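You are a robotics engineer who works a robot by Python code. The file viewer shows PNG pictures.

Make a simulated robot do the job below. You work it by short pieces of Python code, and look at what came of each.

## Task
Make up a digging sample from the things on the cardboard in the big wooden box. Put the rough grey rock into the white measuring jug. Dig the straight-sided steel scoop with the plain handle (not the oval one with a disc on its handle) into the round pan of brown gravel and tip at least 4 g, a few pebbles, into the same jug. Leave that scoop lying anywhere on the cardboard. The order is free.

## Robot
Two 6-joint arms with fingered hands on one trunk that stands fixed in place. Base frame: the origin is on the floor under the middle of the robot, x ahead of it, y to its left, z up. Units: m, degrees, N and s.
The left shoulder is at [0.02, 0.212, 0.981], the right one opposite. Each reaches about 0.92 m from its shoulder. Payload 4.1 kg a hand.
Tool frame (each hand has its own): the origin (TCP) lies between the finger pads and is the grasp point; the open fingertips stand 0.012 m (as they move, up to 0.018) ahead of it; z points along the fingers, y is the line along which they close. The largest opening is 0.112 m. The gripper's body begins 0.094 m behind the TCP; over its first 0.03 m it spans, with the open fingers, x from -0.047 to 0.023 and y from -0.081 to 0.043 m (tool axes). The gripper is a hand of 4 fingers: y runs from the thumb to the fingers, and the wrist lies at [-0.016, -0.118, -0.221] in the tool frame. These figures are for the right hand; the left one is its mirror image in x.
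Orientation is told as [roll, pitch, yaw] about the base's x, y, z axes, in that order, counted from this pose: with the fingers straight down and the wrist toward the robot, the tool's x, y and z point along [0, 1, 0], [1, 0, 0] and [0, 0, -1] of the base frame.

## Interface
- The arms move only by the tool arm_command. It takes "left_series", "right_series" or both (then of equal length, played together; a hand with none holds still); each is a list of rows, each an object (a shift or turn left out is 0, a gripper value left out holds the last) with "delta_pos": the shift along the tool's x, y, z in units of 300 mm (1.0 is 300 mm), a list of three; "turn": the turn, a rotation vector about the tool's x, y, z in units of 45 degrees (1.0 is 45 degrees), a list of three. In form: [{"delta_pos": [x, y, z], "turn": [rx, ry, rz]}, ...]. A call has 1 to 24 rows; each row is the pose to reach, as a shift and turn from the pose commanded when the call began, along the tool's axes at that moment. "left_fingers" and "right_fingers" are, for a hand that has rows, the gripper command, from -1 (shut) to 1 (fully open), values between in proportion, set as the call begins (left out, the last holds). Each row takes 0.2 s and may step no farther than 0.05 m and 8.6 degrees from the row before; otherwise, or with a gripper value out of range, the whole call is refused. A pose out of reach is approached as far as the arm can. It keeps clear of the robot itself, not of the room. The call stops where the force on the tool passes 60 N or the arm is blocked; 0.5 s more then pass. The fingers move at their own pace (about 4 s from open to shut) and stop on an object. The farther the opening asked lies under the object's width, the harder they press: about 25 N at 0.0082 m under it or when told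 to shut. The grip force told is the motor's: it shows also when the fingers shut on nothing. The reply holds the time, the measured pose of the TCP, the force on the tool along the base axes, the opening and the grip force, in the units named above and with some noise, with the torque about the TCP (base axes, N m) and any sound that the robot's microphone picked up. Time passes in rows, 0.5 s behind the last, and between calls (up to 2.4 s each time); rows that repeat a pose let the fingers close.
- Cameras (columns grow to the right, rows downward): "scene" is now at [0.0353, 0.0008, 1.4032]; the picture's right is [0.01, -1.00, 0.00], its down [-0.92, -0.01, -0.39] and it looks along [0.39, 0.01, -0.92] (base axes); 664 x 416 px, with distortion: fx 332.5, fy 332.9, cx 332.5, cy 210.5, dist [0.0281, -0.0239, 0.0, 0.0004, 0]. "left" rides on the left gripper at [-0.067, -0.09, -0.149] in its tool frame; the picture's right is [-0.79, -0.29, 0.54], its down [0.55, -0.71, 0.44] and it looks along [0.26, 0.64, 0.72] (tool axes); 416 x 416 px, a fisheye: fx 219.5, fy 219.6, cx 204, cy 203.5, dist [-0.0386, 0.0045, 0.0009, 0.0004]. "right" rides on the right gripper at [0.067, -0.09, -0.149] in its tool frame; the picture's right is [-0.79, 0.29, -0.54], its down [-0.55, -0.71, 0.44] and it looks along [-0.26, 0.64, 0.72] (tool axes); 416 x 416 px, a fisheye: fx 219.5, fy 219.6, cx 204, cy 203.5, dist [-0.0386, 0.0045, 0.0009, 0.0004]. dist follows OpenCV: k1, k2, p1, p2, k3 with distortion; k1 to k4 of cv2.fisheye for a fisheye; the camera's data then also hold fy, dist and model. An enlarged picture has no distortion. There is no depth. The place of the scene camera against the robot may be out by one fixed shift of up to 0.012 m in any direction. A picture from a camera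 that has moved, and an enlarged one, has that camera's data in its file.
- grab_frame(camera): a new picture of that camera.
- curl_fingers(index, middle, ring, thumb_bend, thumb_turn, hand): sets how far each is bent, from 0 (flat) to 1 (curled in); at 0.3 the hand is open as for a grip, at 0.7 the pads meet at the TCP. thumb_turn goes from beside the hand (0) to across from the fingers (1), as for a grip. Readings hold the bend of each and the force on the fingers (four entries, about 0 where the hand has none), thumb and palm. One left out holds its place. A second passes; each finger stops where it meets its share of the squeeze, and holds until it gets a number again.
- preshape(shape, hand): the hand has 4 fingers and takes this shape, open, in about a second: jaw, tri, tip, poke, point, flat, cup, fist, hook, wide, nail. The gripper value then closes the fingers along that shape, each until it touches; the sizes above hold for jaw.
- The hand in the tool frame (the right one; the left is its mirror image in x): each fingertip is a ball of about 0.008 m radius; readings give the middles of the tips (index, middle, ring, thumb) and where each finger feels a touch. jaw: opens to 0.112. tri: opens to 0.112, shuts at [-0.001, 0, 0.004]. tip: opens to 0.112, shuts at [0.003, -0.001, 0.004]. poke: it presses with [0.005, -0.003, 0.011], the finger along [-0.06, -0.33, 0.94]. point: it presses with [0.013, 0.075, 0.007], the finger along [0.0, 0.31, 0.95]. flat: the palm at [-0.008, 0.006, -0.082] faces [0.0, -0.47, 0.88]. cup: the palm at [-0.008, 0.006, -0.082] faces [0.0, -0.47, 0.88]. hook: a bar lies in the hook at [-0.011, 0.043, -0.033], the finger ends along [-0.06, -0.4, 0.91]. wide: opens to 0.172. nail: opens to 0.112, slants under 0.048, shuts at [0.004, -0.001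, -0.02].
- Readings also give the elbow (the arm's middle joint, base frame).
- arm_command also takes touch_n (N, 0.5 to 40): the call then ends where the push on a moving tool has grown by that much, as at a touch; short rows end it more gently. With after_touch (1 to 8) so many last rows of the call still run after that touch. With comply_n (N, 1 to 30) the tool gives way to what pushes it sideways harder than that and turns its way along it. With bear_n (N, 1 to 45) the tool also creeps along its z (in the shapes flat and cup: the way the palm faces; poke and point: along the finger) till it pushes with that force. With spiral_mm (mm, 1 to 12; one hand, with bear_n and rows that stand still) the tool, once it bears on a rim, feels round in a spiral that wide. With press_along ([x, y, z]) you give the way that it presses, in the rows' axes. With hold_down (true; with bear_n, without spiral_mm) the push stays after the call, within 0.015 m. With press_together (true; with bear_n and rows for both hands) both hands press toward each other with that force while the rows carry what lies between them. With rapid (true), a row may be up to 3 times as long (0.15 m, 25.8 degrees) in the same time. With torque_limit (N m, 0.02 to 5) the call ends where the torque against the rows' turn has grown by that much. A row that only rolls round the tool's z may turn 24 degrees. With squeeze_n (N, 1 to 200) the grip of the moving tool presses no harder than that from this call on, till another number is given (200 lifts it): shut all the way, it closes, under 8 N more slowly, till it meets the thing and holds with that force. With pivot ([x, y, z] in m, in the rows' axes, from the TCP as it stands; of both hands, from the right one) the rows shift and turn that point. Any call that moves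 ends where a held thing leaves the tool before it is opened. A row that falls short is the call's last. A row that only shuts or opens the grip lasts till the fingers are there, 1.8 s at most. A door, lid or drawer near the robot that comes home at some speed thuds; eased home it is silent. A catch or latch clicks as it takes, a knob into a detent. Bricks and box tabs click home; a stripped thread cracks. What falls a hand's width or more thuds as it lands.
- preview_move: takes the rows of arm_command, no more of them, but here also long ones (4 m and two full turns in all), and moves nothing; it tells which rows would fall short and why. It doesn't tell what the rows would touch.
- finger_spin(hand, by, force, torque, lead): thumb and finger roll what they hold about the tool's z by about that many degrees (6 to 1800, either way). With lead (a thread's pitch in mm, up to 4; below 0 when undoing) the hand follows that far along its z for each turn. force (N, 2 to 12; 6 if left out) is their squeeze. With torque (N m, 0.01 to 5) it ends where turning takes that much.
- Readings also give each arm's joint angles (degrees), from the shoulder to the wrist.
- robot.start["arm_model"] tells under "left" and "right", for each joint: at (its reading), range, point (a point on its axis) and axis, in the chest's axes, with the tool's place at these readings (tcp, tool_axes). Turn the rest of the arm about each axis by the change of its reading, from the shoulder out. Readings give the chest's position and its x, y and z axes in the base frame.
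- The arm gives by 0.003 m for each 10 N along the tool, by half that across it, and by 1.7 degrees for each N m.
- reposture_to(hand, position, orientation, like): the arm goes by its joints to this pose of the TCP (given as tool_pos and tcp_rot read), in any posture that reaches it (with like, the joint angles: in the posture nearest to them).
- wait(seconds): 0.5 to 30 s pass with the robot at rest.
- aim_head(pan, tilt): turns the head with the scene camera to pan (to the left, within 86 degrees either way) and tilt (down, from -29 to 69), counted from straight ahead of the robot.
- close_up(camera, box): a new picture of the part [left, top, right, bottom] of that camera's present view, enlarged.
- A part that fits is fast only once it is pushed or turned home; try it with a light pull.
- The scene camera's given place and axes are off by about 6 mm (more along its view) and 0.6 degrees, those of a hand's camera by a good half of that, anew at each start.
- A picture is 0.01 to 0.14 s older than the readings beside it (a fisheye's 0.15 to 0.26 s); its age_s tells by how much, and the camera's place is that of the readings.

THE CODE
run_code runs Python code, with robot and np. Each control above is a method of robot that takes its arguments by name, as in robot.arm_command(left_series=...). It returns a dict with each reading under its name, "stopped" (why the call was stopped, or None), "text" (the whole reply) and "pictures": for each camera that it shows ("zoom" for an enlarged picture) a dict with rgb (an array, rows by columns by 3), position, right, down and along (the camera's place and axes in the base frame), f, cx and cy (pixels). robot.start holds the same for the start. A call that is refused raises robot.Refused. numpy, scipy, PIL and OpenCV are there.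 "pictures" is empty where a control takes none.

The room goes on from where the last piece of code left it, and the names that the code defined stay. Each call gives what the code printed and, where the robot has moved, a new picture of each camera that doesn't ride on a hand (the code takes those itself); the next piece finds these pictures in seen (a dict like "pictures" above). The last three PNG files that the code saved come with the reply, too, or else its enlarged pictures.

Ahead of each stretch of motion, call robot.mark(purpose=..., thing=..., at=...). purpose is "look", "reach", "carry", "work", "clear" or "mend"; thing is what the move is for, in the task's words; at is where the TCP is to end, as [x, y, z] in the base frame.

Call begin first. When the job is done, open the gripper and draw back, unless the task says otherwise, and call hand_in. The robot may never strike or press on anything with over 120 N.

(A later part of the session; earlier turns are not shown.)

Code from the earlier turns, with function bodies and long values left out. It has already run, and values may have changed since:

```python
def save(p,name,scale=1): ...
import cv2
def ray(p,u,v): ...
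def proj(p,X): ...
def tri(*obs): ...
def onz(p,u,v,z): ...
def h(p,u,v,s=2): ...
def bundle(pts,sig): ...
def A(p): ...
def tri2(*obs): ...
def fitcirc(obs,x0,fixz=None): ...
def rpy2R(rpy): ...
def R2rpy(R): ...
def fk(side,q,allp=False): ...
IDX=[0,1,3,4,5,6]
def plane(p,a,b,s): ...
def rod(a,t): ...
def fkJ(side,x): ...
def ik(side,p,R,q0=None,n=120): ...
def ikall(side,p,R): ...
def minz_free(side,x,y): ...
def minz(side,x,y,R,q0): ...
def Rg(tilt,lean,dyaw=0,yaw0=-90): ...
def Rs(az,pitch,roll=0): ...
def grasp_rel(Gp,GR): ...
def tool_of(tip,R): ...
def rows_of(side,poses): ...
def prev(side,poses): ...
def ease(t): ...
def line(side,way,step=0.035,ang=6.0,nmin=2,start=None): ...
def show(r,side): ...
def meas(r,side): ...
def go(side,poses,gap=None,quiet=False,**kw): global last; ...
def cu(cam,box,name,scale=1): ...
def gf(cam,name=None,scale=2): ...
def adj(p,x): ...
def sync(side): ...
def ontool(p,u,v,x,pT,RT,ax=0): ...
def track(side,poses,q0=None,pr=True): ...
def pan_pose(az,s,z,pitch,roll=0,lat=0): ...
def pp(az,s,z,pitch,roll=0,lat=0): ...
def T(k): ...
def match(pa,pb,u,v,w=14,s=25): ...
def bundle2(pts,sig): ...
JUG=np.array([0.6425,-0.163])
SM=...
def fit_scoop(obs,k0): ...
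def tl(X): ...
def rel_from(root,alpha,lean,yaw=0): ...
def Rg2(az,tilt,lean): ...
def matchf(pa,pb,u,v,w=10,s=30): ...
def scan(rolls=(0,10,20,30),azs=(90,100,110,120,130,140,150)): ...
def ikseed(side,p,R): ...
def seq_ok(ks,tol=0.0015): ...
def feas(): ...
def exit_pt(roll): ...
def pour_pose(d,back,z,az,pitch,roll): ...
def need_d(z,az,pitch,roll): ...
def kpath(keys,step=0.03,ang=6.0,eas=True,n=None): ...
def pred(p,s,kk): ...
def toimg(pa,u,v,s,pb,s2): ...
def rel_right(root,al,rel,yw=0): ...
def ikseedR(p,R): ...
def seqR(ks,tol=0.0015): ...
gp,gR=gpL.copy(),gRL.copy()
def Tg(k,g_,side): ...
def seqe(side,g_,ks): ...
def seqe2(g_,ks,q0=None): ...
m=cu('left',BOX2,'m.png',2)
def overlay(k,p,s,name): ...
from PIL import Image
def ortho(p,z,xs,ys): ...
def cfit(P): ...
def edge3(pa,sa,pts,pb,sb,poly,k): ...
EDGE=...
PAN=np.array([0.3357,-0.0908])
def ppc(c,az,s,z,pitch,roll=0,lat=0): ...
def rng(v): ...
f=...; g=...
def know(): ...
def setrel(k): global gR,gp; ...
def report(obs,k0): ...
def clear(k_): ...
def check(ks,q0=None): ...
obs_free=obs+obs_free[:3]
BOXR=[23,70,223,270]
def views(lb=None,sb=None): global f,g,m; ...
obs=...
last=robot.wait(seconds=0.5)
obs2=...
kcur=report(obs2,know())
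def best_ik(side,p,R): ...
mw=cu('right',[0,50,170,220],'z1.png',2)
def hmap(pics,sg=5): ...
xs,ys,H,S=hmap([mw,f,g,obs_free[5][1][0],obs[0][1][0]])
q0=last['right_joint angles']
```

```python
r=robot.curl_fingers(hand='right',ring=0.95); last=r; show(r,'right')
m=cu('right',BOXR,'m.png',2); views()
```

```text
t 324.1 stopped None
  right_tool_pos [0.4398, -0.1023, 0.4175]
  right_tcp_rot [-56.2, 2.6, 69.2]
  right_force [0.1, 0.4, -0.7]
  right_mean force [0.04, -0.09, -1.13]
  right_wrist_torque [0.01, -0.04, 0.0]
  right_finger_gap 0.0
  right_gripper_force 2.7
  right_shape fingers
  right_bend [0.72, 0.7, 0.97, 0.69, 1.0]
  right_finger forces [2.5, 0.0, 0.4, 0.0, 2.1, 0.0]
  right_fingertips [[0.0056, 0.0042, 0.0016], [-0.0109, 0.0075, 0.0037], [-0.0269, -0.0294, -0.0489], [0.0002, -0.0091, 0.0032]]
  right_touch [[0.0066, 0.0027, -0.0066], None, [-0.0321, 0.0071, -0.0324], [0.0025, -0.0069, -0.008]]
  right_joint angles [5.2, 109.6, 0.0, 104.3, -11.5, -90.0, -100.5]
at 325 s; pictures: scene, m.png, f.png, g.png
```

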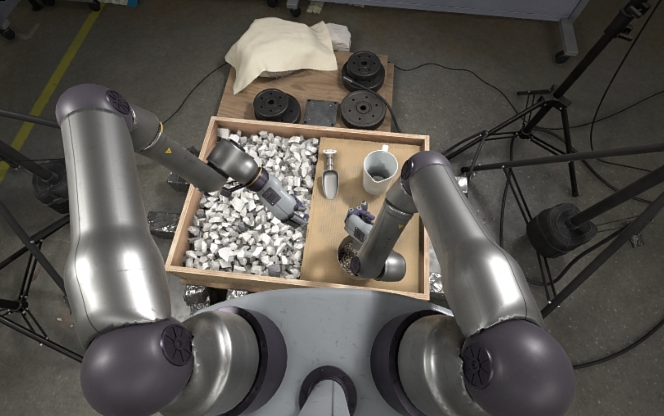

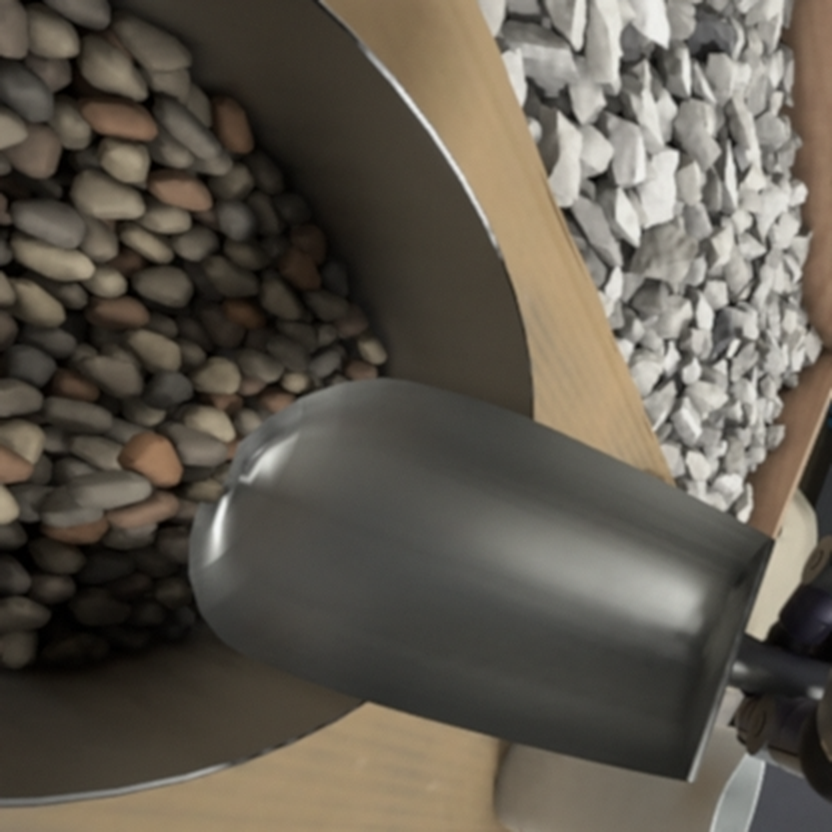

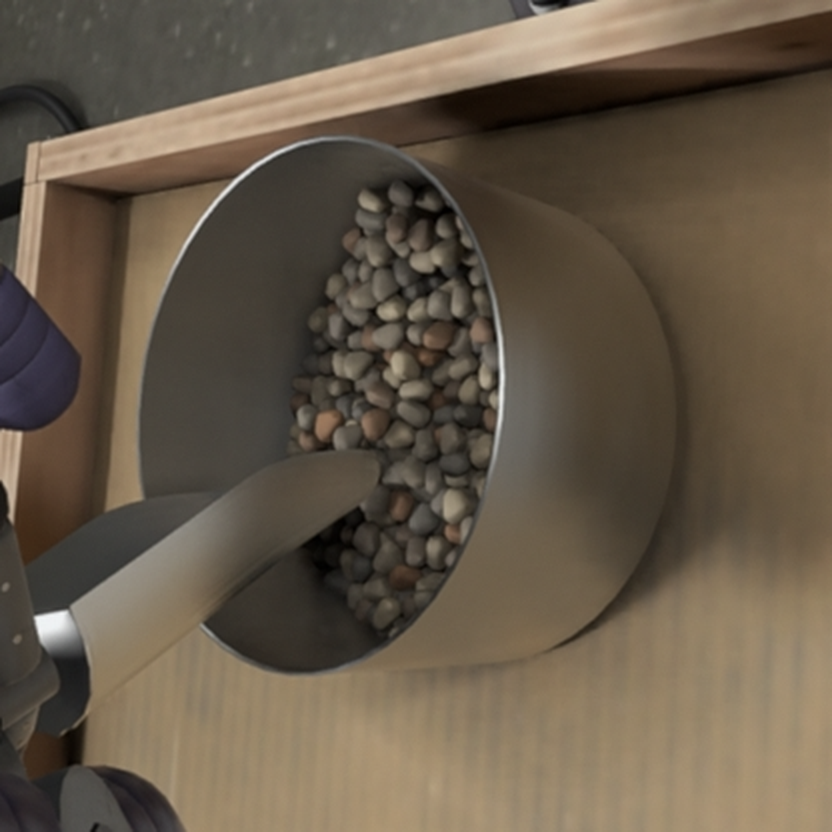

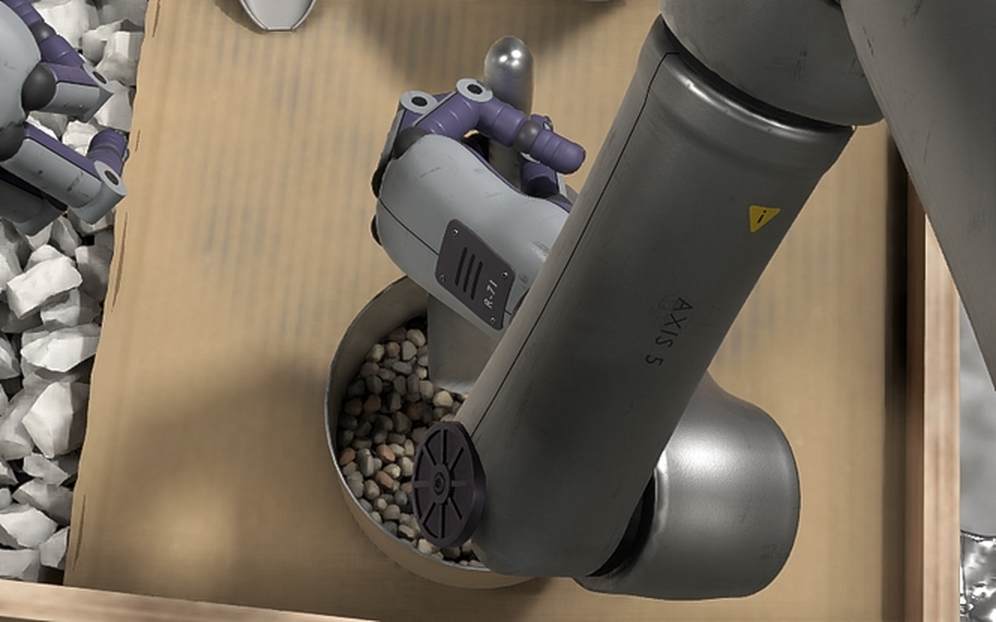

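```python
obs2=[('L',h(m,774,539)),('R',h(m,692,781)),('tip',h(m,232,490)),('end',h(g,509,62,1.5)),('L',h(f,68,610))]
kcur=report(obs2,kcur); sync('right'); k0=know()
k1=pp(183,0.024,0.266,31.3,0)
kA=pp(183,0.008,0.280,42,-8)
ks=kpath([k0,kA,k1],step=0.014,ang=3.5)
q=check(ks)
```

```text
scoop [  0.3609  -0.1017   0.2814 187.7445  58.0732  -6.0873] err 2.6 root(mirrored) [-0.0272 -0.002  -0.0117] alpha 10.3 yaw 9.3 rel 30.8 wrist [-0.167 -0.001  0.257]
[ 0.356 -0.1    0.281] [187.  56.  -7.] [  4.  108.8 104.1  -9.6 -87.1 -98.8] 0.0 [0.021, 0.0861, 0.0726, 0.2797]
[ 0.349 -0.097  0.281] [186.  53.  -7.] [  2.4 108.  103.5  -6.9 -83.3 -96.5] 0.0 [0.025, 0.0813, 0.0691, 0.2796]
[ 0.341 -0.094  0.281] [184.  49.  -8.] [  0.8 107.1 102.6  -4.  -78.6 -94.2] 0.0 [0.0274, 0.0754, 0.0644, 0.2795]
[ 0.334 -0.092  0.281] [183.  45.  -8.] [ -0.4 106.2 101.2  -1.5 -73.1 -92.5] 0.0 [0.0282, 0.0686, 0.0588, 0.2791]
[ 0.327 -0.091  0.28 ] [183.  42.  -8.] [ -1.  105.4  99.5   0.2 -67.3 -91.5] 0.0 [0.0273, 0.0616, 0.0528, 0.2786]
[ 0.321 -0.091  0.277] [183.  38.  -7.] [ -2.2 105.2  96.8   3.4 -61.5 -91.4] 0.0 [0.0238, 0.0533, 0.0451, 0.2762]
[ 0.317 -0.091  0.273] [183.  35.  -4.] [ -3.9 105.9  93.    8.3 -56.1 -92.5] 0.0 [0.0186, 0.0446, 0.0362, 0.2722]
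[ 0.314 -0.092  0.269] [183.  33.  -2.] [ -5.5 106.8  88.8  13.8 -51.4 -94.8] 0.0 [0.0127, 0.0373, 0.0281, 0.2681]
[ 0.312 -0.092  0.266] [183.  31.  -0.] [ -6.5 107.7  85.5  18.3 -48.  -97.3] 0.0 [0.0079, 0.0325, 0.0221, 0.265]
at 325 s; pictures: none, as the robot has not moved
```

```python
k1=pp(183,0.024,0.265,30.5,0)
ks=kpath([k0,kA,k1],step=0.014,ang=3.5)
robot.mark(purpose='mend',thing='straight-sided steel scoop',at=[float(v) for v in T(k1)[0]])
r=go('right',[T(k_) for k_ in ks])
views()
```

```text
t 326.0 stopped stopped in row 2 (right hand): the held thing left the tool; the commanded pose is now the measured one
  right_tool_pos [0.4392, -0.1012, 0.4122]
  right_tcp_rot [-53.5, 3.7, 68.8]
  right_force [-0.3, 0.4, -1.9]
  right_wrist_torque [0.0, -0.03, -0.02]
  right_finger_gap 0.0
  right_gripper_force 0.4
  right_shape fingers
  right_bend [0.73, 0.7, 0.97, 0.69, 1.0]
  right_finger forces [0.7, 0.0, 0.5, 0.1, 0.2, 0.0]
  right_fingertips [[0.0059, 0.0002, 0.0011], [-0.0109, 0.0075, 0.0037], [-0.0269, -0.0294, -0.0489], [-0.0013, -0.0111, 0.0028]]
  right_touch [[0.007, 0.0032, -0.0148], None, [-0.0316, 0.0044, -0.0346], None]
  right_joint angles [3.6, 108.6, 0.0, 104.2, -8.9, -86.5, -98.4]
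  right joints allow a turn about the tool's z of [30.0, -60.0]
  stopped in row 2 (right hand) the held thing left the tool; the commanded pose is now the measured one
  cmd [ 0.4392 -0.1012  0.4122] [-53.5   3.7  68.8]
at 327 s; pictures: scene, m.png, f.png, g.png
```

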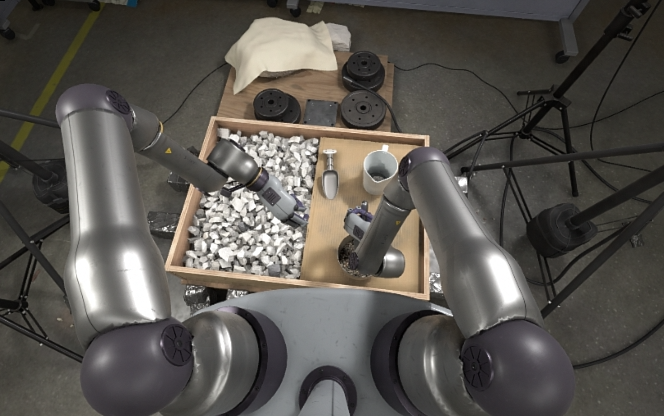

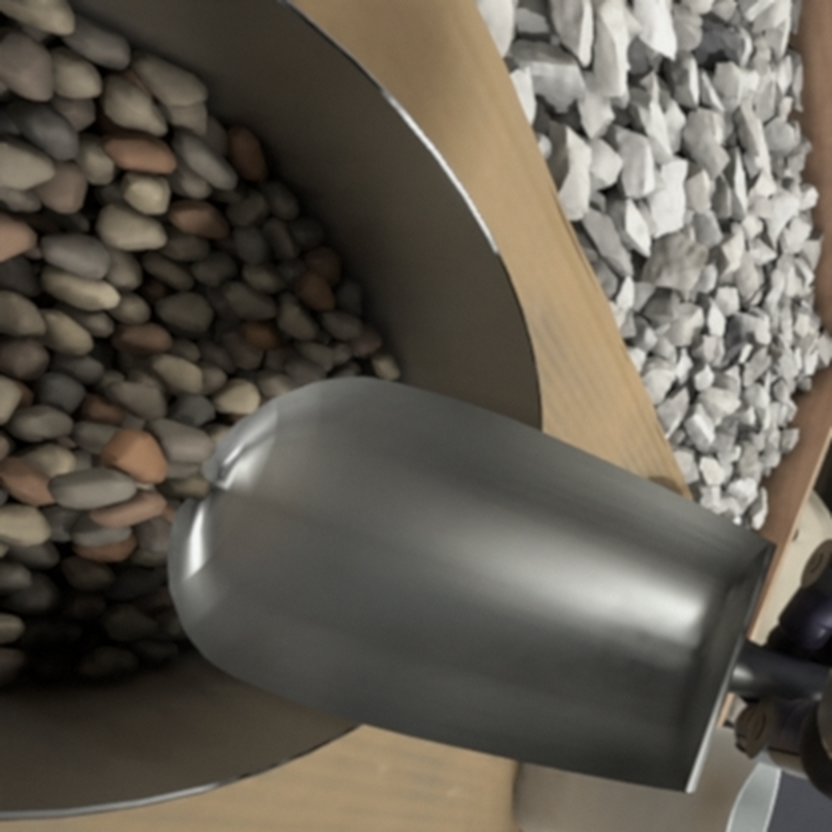

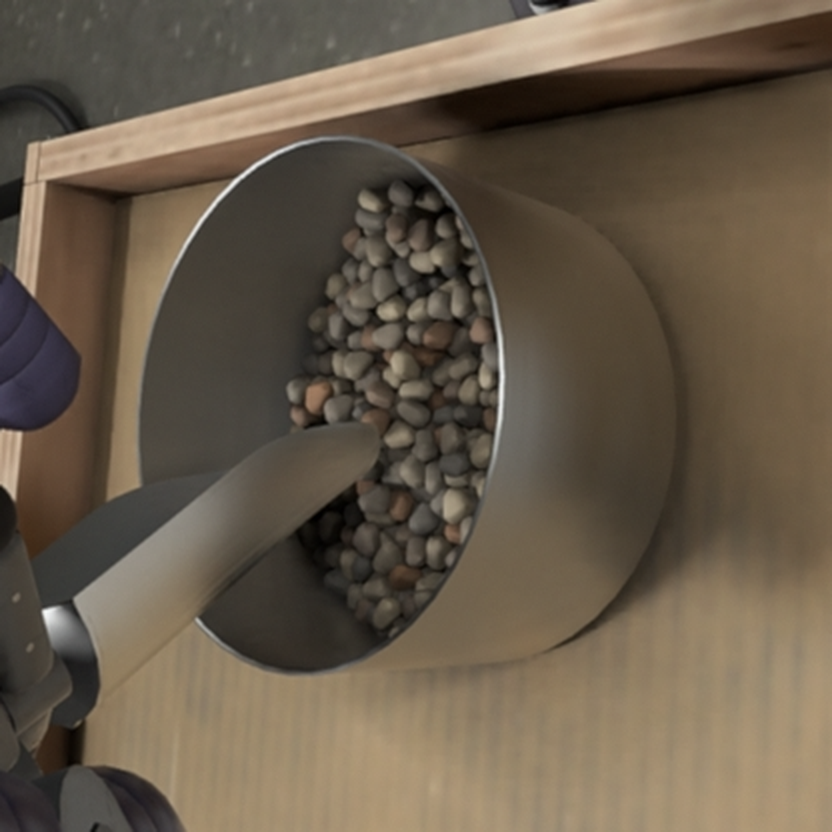

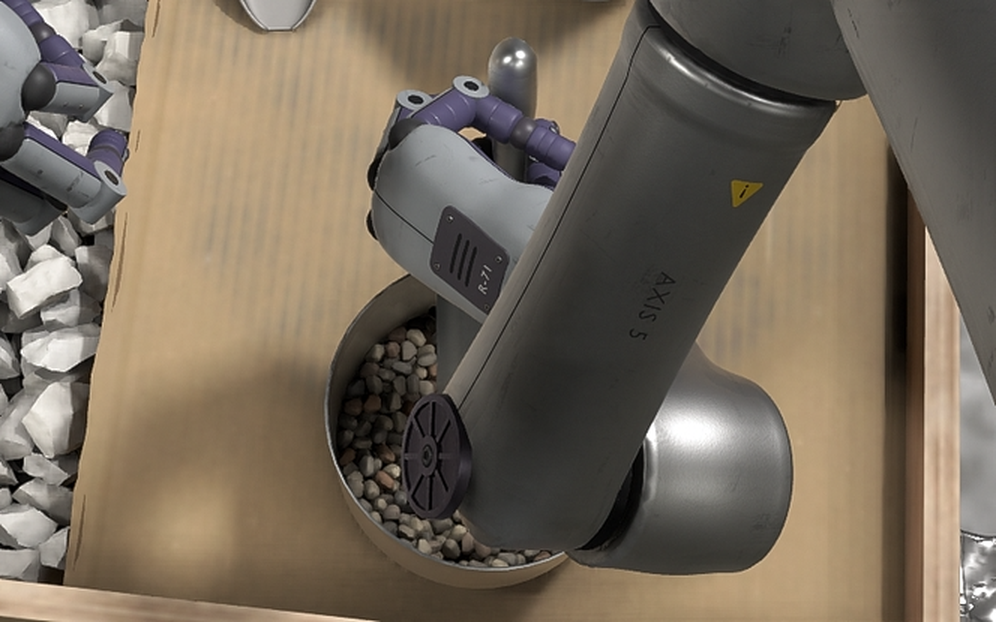

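```python
obs2=[('L',h(m,775,544)),('R',h(m,692,794)),('tip',h(m,215,489)),('end',h(g,513,62,1.5)),('L',h(f,73,599))]
kcur=report(obs2,know()); sync('right'); k0=know()
k1=pp(185,0.024,0.265,30.5,-2)
kA=pp(186,0.008,0.278,42,-7)
ks=kpath([k0,kA,k1],step=0.014,ang=3.5)
q=check(ks)
r=go('right',[T(k_) for k_ in ks])
views()
```

```text
scoop [  0.3491  -0.1045   0.2848 186.2139  54.1482  -4.6833] err 1.5 root(mirrored) [-0.0251 -0.0072 -0.0141] alpha 9.4 yaw 9.7 rel 28.5 wrist [-0.162  0.005  0.253]
[ 0.345 -0.101  0.284] [186.  52.  -6.] [  3.3 108.1 103.6  -8.8 -83.2 -97.6] 0.0 [0.0253, 0.0798, 0.071, 0.2824]
[ 0.34  -0.097  0.283] [186.  49.  -6.] [  2.3 107.3 102.6  -7.8 -78.6 -96.1] 0.0 [0.0291, 0.0737, 0.0659, 0.2811]
[ 0.333 -0.093  0.28 ] [186.  45.  -7.] [  1.2 106.7 101.   -6.3 -73.1 -94.5] 0.0 [0.0288, 0.0661, 0.0591, 0.279]
[ 0.327 -0.092  0.278] [186.  42.  -7.] [  0.5 106.2  98.9  -4.8 -67.1 -93.2] 0.0 [0.026, 0.0575, 0.0511, 0.2765]
[ 0.322 -0.092  0.275] [186.  38.  -6.] [ -0.4 106.1  96.2  -2.3 -61.2 -92.5] 0.0 [0.0214, 0.0485, 0.0424, 0.2734]
[ 0.317 -0.092  0.271] [186.  35.  -5.] [ -1.7 106.5  92.7   1.3 -55.6 -92.5] 0.0 [0.0158, 0.04, 0.0335, 0.2698]
[ 0.314 -0.092  0.268] [185.  32.  -3.] [ -2.9 107.1  89.2   5.4 -50.8 -93.5] 0.0 [0.01, 0.0332, 0.0256, 0.2665]
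[ 0.312 -0.093  0.265] [185.  30.  -2.] [ -3.7 107.7  86.4   8.9 -47.3 -94.9] 0.0 [0.0054, 0.0289, 0.0198, 0.264]
t 331.3 stopped None
  right_tool_pos [0.445, -0.0875, 0.3476]
  right_tcp_rot [-32.8, 16.0, 69.4]
  right_force [-0.1, 0.2, -1.0]
  right_wrist_torque [-0.02, -0.03, 0.0]
  right_finger_gap 0.0
  right_gripper_force 3.0
  right_shape fingers
  right_bend [0.72, 0.7, 0.97, 0.71, 1.0]
  right_finger forces [4.0, 0.1, 1.4, 0.0, 0.2, 0.0]
  right_fingertips [[0.0058, 0.0049, 0.0027], [-0.0109, 0.0075, 0.0037], [-0.0269, -0.0294, -0.0489], [0.0002, -0.0053, 0.0019]]
  right_touch [[0.0073, 0.0067, -0.0148], None, [-0.0314, 0.0093, -0.0325], None]
  right_joint angles [-3.7, 107.3, 0.0, 86.9, 8.6, -47.4, -94.5]
  right joints allow a turn about the tool's z of [40.0, -20.0]
  cmd [ 0.4451 -0.0876  0.3459] [-33.   16.2  69.3]
at 332 s; pictures: scene, m.png, f.png, g.png
```

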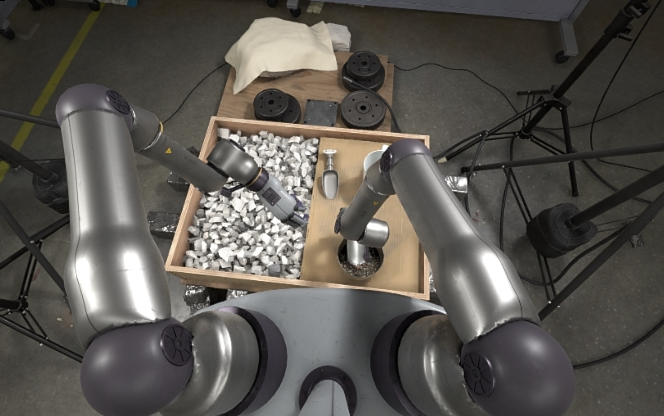

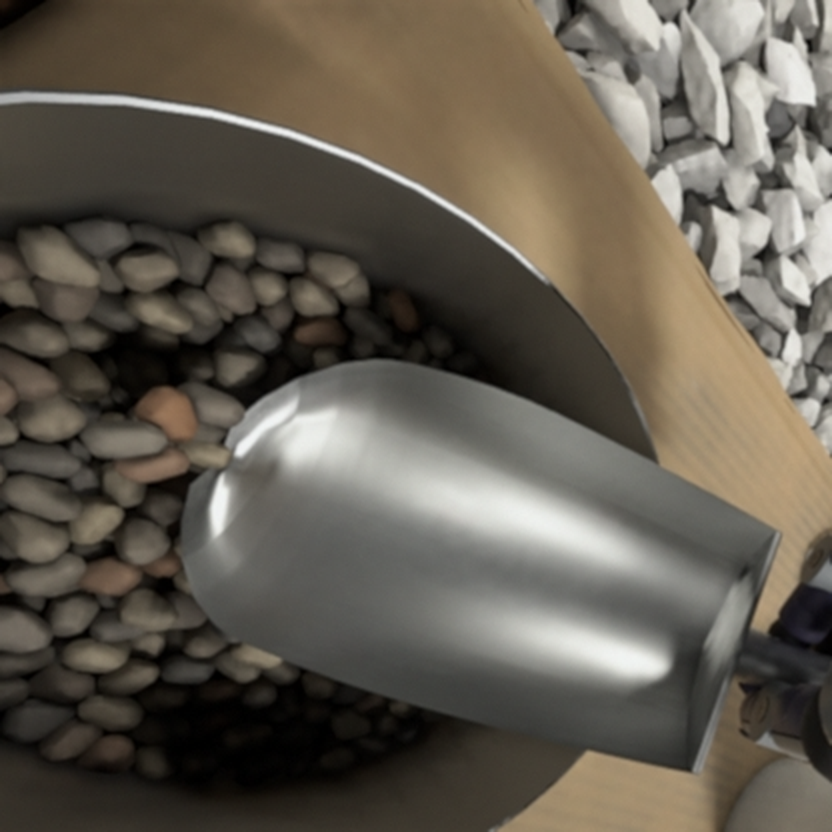

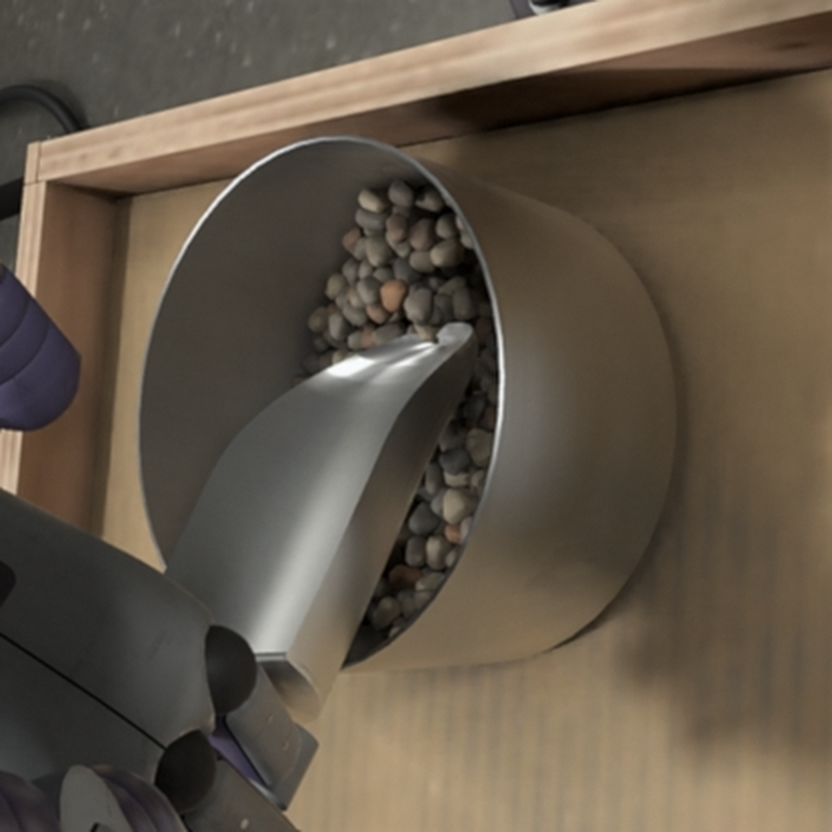

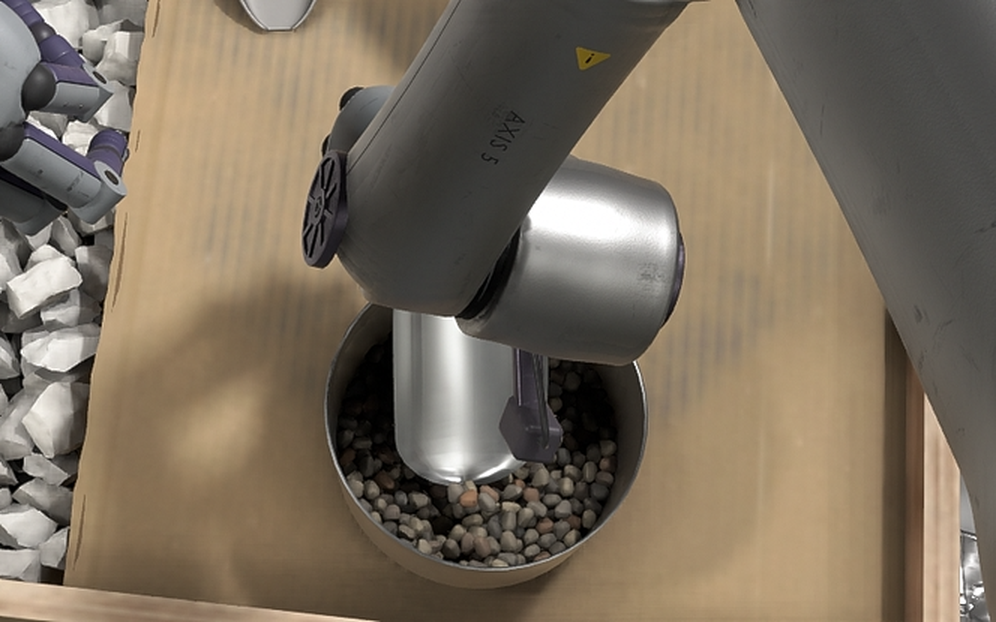

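```python
obs2=[('L',h(m,781,532)),('R',h(m,699,773)),('tip',h(m,229,463)),('tip',h(g,462,483,1.5)),('L',h(f,285,655)),('tip',h(f,437,340))]
kcur=report(obs2,know()); c_=clear(kcur); print(c_)
if c_[0]<0.009 and kcur[2]<0.272:
    r=robot.curl_fingers(hand='right',index=0.55,middle=0.56,thumb_bend=0.57); last=r; show(r,'right')
    last=robot.wait(seconds=0.5)
    views()
```

```text
scoop [  0.3112  -0.0846   0.2633 184.0142  30.6305  -6.0273] err 2.4 root(mirrored) [-0.0279 -0.0017 -0.0137] alpha 9.0 yaw 8.7 rel 31.9 wrist [-0.165 -0.005  0.256]
[0.004, 0.0303, 0.0183, 0.2623]
t 335.6 stopped None
  right_tool_pos [0.4452, -0.0875, 0.3475]
  right_tcp_rot [-32.8, 15.9, 69.4]
  right_force [0.6, -0.4, 0.3]
  right_mean force [-0.15, 0.14, -0.28]
  right_wrist_torque [0.0, 0.0, 0.01]
  right_finger_gap 0.0402
  right_gripper_force 0.0
  right_shape fingers
  right_bend [0.57, 0.56, 0.97, 0.55, 1.0]
  right_finger forces [0.0, 0.1, 0.0, 0.0, 0.0, 0.0]
  right_fingertips [[0.0078, 0.0252, 0.0043], [-0.0112, 0.0266, 0.0037], [-0.0263, -0.0291, -0.0502], [-0.0003, -0.028, 0.0031]]
  right_joint angles [-3.7, 107.3, 0.0, 86.9, 8.5, -47.3, -94.5]
at 337 s; pictures: scene, m.png, f.png, g.png
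```

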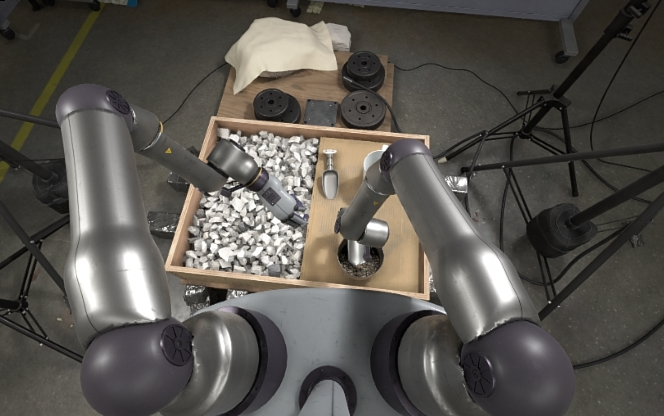

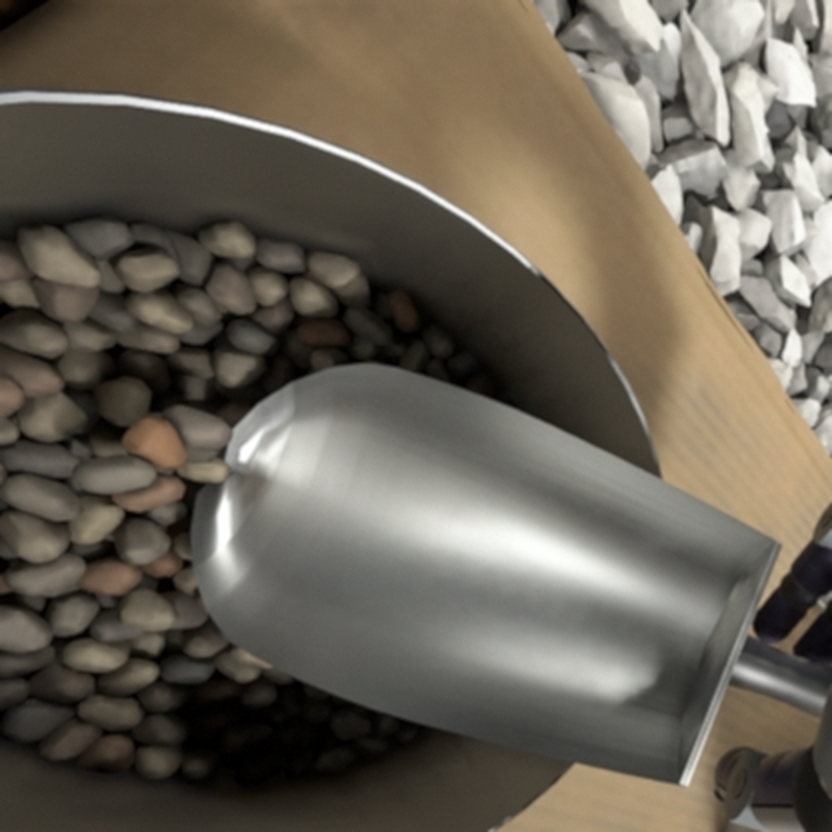

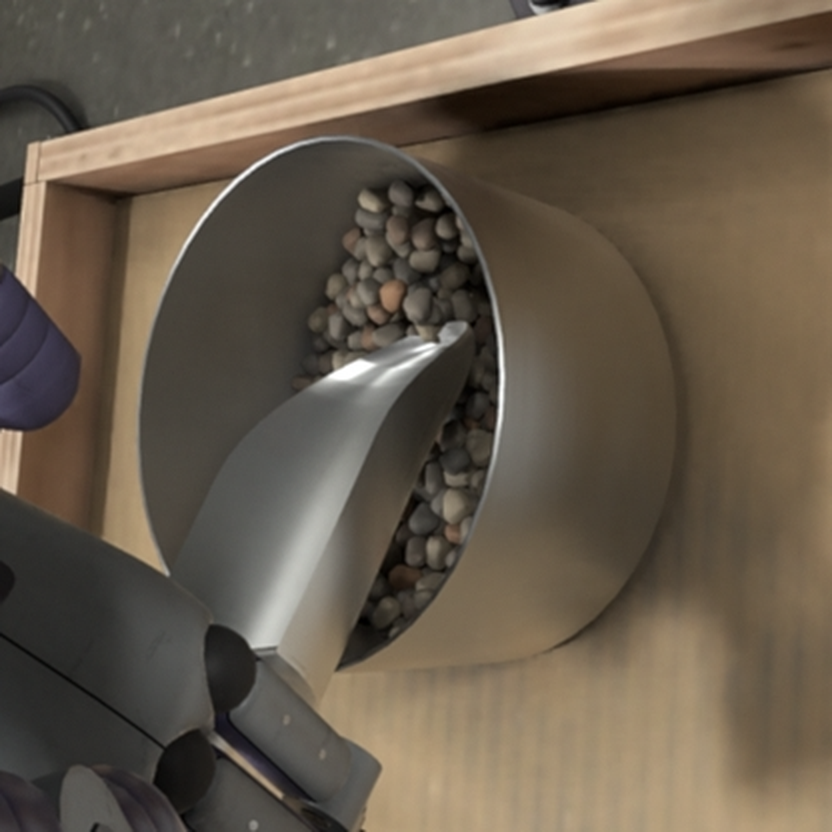

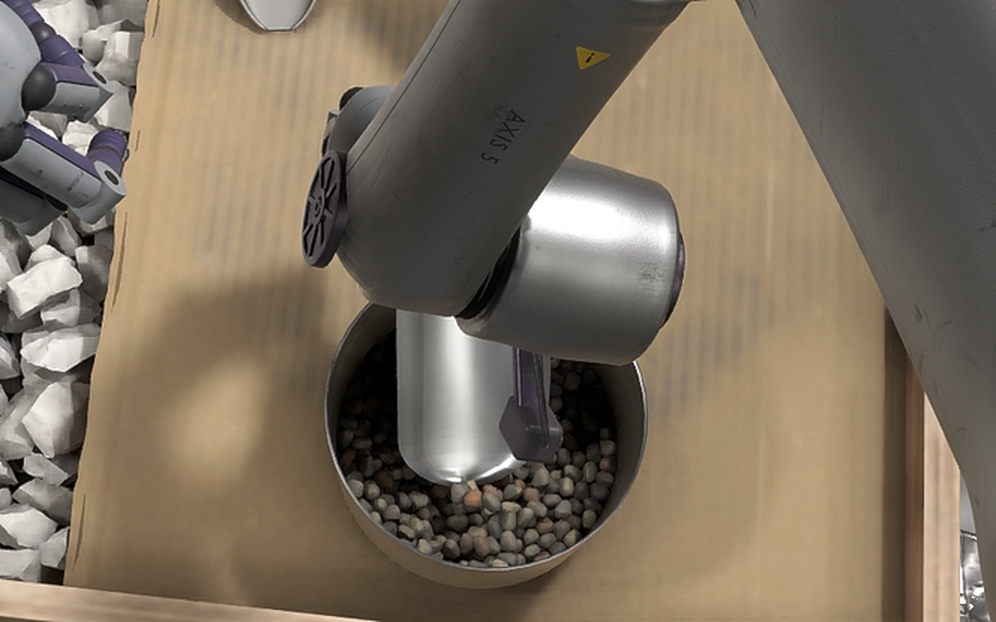

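```python
obs=[('L',h(m,781,544)),('R',h(m,686,787)),('tip',h(m,227,476)),('tip',h(g,462,484,1.5)),('L',h(f,275,649)),('tip',h(f,437,340))]
kfree=report(obs,kcur); obs_free=obs; print(clear(kfree))
q0=last['right_joint angles']
for al in (22,27,32):
  for rl in (-10,-3):
    g_=rel_from([-0.025*np.cos(np.radians(al)),0.0005,0.0022+0.025*np.sin(np.radians(al))],al,rl,2)
    p,R=Tg(kfree,g_,'right'); o=track('right',line('right',[(p,R)],step=0.008,ang=3.5,start=meas(last,'right')),pr=False)
    dig={pi:rng([az for az in range(150,221,5) if max(ik('right',*Tg(pp(az,s,0.252,pi,0),g_,'right'),[30,112,0,103,-50,-85,-120],100)[1] for s in (-0.03,0.03))<5e-4]) for pi in (80,90,100)}
    pour={}
    for pi in (120,135):
        pour[pi]=rng([az for az in range(120,241,10) if ik('right',*Tg([*(np.array([*JUG,0.40])-Rs(az,pi,0)@np.array([0.004,0,0.031])),az,pi,0],g_,'right'),[10,105,0,95,-20,-100,-110],100)[1]<5e-4])
    sd=[(az,)+tuple(np.round(ikseed('right',*Tg([*(np.array([0.42,-0.24])+0.15*np.array([np.cos(np.radians(az)),np.sin(np.radians(az))])),0.2435,az,4,0],g_,'right'))[i] if i else ikseed('right',*Tg([*(np.array([0.42,-0.24])+0.15*np.array([np.cos(np.radians(az)),np.sin(np.radians(az))])),0.2435,az,4,0],g_,'right'))[0][5],3) for i in (0,1)) for az in (150,180)]
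    print(al,rl,o[-1][0][IDX],max(e for q,e in o),'dig',dig,'pour',pour,'down',[tuple(float(x) for x in s_) for s_ in sd])
```

```text
scoop [  0.3118  -0.0864   0.2616 183.1581  31.7717  -7.9209] err 2.8 root(mirrored) [-0.0279 -0.0058 -0.0129] alpha 9.6 yaw 7.4 rel 33.3 wrist [-0.171 -0.014  0.254]
[0.0048, 0.0346, 0.0184, 0.2605]
22 -10 [  29.4  102.6   78.2 -110.9  -34.8  -23.9] 0.0 dig {80: (165, 220), 90: (175, 220), 100: (185, 220)} pour {120: (140, 200), 135: (170, 180)} down [(150.0, -47.0, 0.003), (180.0, -57.1, 0.036)]
22 -3 [ 23.6  99.7  87.2 -86.2 -29.3 -41.8] 0.0 dig {80: (170, 220), 90: (180, 220), 100: (190, 220)} pour {120: (150, 200), 135: None} down [(150.0, -37.2, 0.0), (180.0, -52.9, 0.027)]
27 -10 [  29.3  103.4   72.7 -123.2  -35.6   -8.4] 0.0 dig {80: (160, 220), 90: (170, 220), 100: (180, 220)} pour {120: (130, 200), 135: (160, 190)} down [(150.0, -48.9, 0.014), (180.0, -58.1, 0.046)]
27 -3 [  24.2  100.    83.5 -100.   -27.   -25.4] 0.0 dig {80: (165, 220), 90: (175, 220), 100: (185, 220)} pour {120: (140, 210), 135: (170, 190)} down [(150.0, -46.0, 0.006), (180.0, -54.0, 0.04)]
32 -10 [  28.9  105.    65.4 -135.2  -39.     7.2] 0.0 dig {80: (155, 220), 90: (165, 220), 100: (175, 220)} pour {120: (120, 210), 135: (160, 200)} down [(150.0, -50.9, 0.025), (180.0, -59.1, 0.058)]
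32 -3 [  25.2  101.1   77.4 -118.5  -27.5   -4.7] 0.0 dig {80: (165, 220), 90: (175, 220), 100: (180, 220)} pour {120: (130, 210), 135: (160, 200)} down [(150.0, -48.3, 0.018), (180.0, -54.8, 0.053)]
at 337 s; pictures: none, as the robot has not moved
```

```python
al=26; g_=rel_from([-0.025*np.cos(np.radians(al)),0.0005,0.0022+0.025*np.sin(np.radians(al))],al,-6,2)
pG,RG=Tg(kfree,g_,'right'); sync('right')
ps=line('right',[(pG,RG)],step=0.008,ang=4)
Rk=Rs(*kfree[3:])
for p_,R_ in ps[::2]: print([(Rk.T@(p_+R_@np.array(t_)-kfree[:3])).round(3).tolist() for t_ in last['right_fingertips']])
robot.mark(purpose='mend',thing='straight-sided steel scoop',at=[float(v) for v in pG])
r=go('right',ps)
views()
```

```text
[[-0.154, -0.015, -0.015], [-0.173, -0.01, -0.012], [-0.184, 0.011, 0.063], [-0.153, 0.033, 0.017]]
[[-0.153, -0.017, -0.009], [-0.172, -0.013, -0.008], [-0.186, 0.016, 0.064], [-0.154, 0.033, 0.017]]
[[-0.151, -0.021, -0.002], [-0.171, -0.017, -0.003], [-0.189, 0.022, 0.064], [-0.155, 0.033, 0.017]]
[[-0.15, -0.023, 0.006], [-0.169, -0.02, 0.004], [-0.192, 0.027, 0.062], [-0.155, 0.032, 0.017]]
[[-0.149, -0.025, 0.014], [-0.168, -0.023, 0.01], [-0.195, 0.032, 0.06], [-0.155, 0.031, 0.016]]
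[[-0.148, -0.026, 0.02], [-0.167, -0.025, 0.015], [-0.197, 0.035, 0.058], [-0.155, 0.03, 0.016]]
t 339.8 stopped None
  right_tool_pos [0.4347, -0.0846, 0.3614]
  right_tcp_rot [-12.1, -11.8, 98.3]
  right_force [0.1, -0.2, 0.9]
  right_wrist_torque [-0.01, 0.03, -0.01]
  right_finger_gap 0.0417
  right_gripper_force 0.0
  right_shape fingers
  right_bend [0.55, 0.56, 0.97, 0.55, 1.0]
  right_finger forces [0.0, 0.0, 0.0, 0.0, 0.0, 0.1]
  right_fingertips [[0.0084, 0.028, 0.0054], [-0.0112, 0.0266, 0.0037], [-0.0263, -0.0291, -0.0502], [-0.0003, -0.028, 0.0031]]
  right_joint angles [26.2, 100.9, 0.0, 81.1, -106.2, -29.6, -22.3]
  right joints allow a turn about the tool's z of [270.0, -30.0]
  cmd [ 0.4339 -0.0844  0.362 ] [-12.1 -12.2  98.6]
at 341 s; pictures: scene, m.png, f.png, g.png
```

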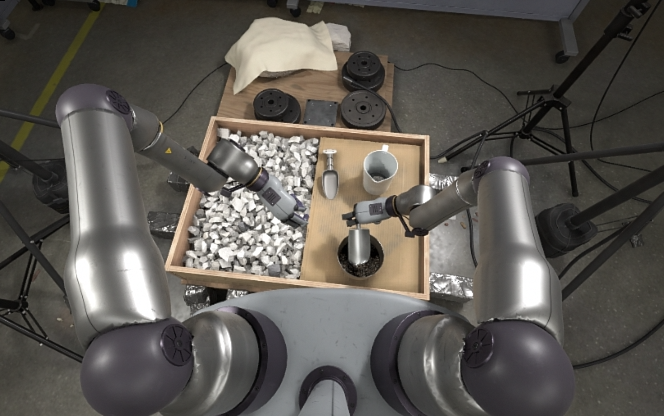

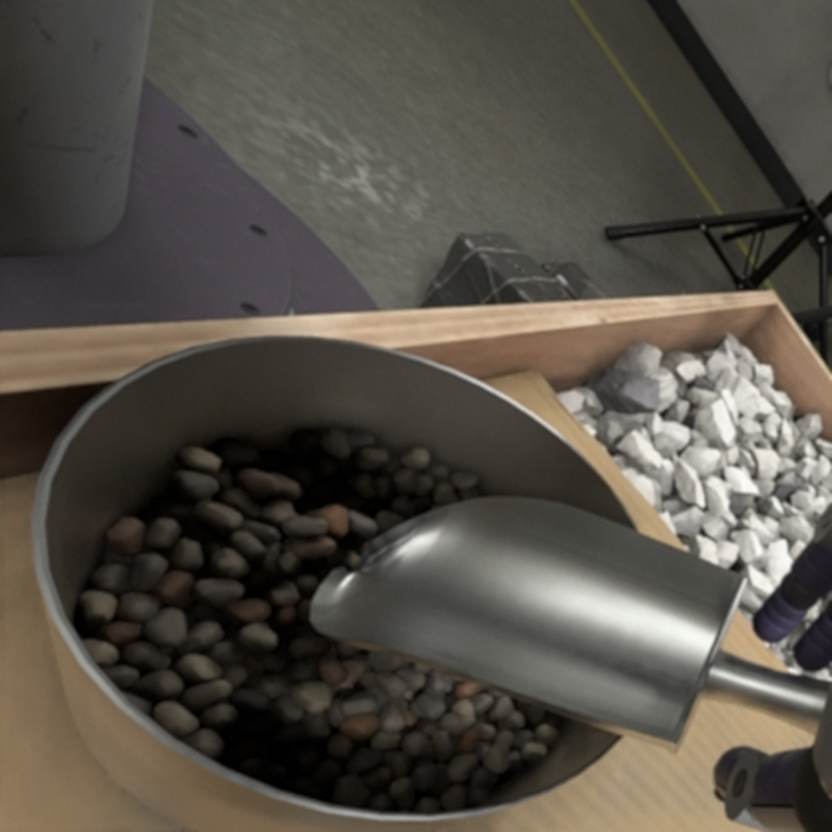

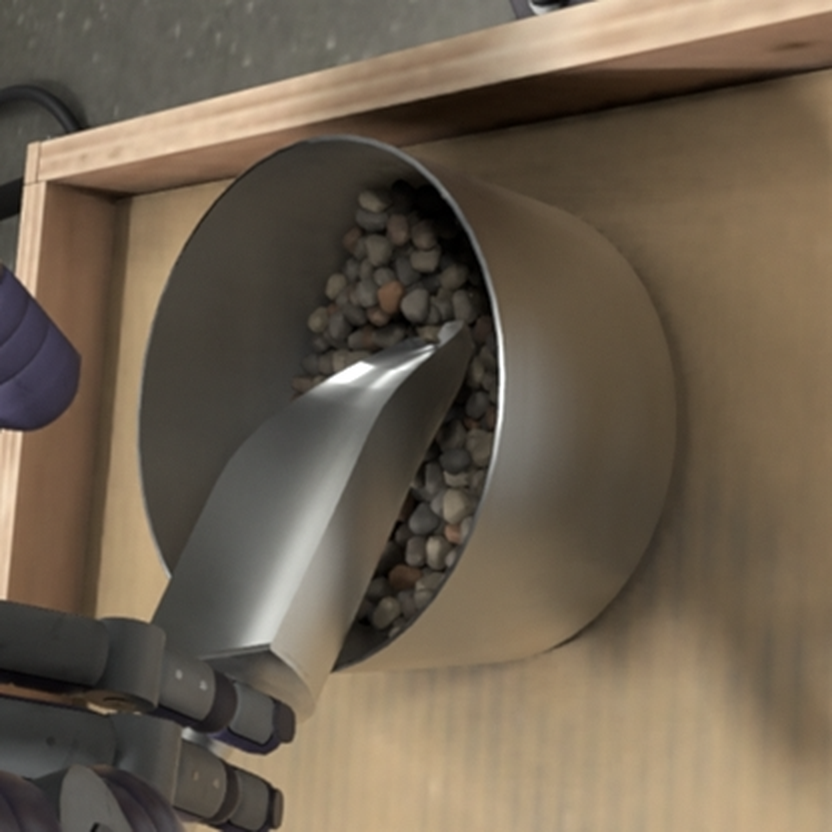

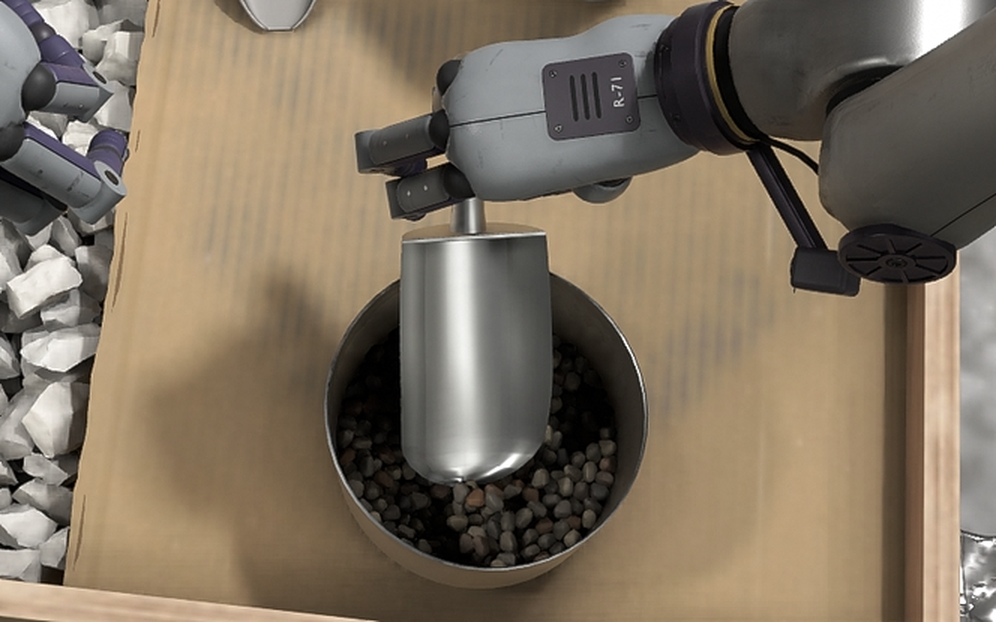

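```python
obs2=[('L',h(m,747,576)),('R',h(m,680,742)),('tip',h(m,360,570)),('L',h(g,401,240,1.5)),('R',h(g,546,233,1.5)),('tip',h(g,462,483,1.5))]
kf2=report(obs2,kfree)
kf3=report(obs2+[('L',h(f,271,646)),('tip',h(f,436,341))],kfree)
pT,RT=meas(last,'right')
z1=cu('right',[170,190,230,250],None); z2=cu('left',[205,225,255,275],None); z3=cu('scene',[345,205,377,237],None)
def marks(p,s,name,k):
    im=cv2.resize(np.ascontiguousarray(p['rgb']).astype(np.uint8),None,fx=s,fy=s,interpolation=cv2.INTER_CUBIC); P=A(p)
    for t_ in last['right_fingertips']:
        X=pT+RT@np.array(t_); u,v=proj(P,X)[0]; rad=0.008*P['f']*s/((X-np.array(P['position']))@np.array(P['along']))
        cv2.circle(im,(int((u+.5)*s),int((v+.5)*s)),int(rad),(0,255,0),1)
    for t in np.linspace(0,1,14):
        u,v=proj(P,k[:3]+Rs(*k[3:])@(SM['root']*(1-t)+SM['end']*t))[0]; cv2.circle(im,(int((u+.5)*s),int((v+.5)*s)),3,(255,0,0),-1)
    for a in np.linspace(0,np.pi,13):
        u,v=proj(P,k[:3]+Rs(*k[3:])@np.array([-0.131,0.035*np.cos(a),0.031*(1-np.sin(a))]))[0]; cv2.circle(im,(int((u+.5)*s),int((v+.5)*s)),2,(255,255,0),-1)
    Image.fromarray(im).save(name)
marks(z1,2,'z1.png',kf3); marks(z2,2,'z2.png',kf3); marks(z3,1.6,'z3.png',kf3)
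```

```text
scoop [  0.3148  -0.0844   0.2603 183.4307  32.5459  -8.0406] err 1.8 root(mirrored) [-0.0211  0.003   0.0133] alpha 26.5 yaw 3.1 rel -5.0 wrist [-0.244  0.141  0.213]
scoop [  0.3146  -0.0859   0.2623 183.1448  32.7344  -7.6468] err 2.5 root(mirrored) [-0.0212  0.0017  0.0105] alpha 26.7 yaw 2.9 rel -5.5 wrist [-0.244  0.141  0.208]
at 343 s; pictures: z1.png, z2.png, z3.png
```

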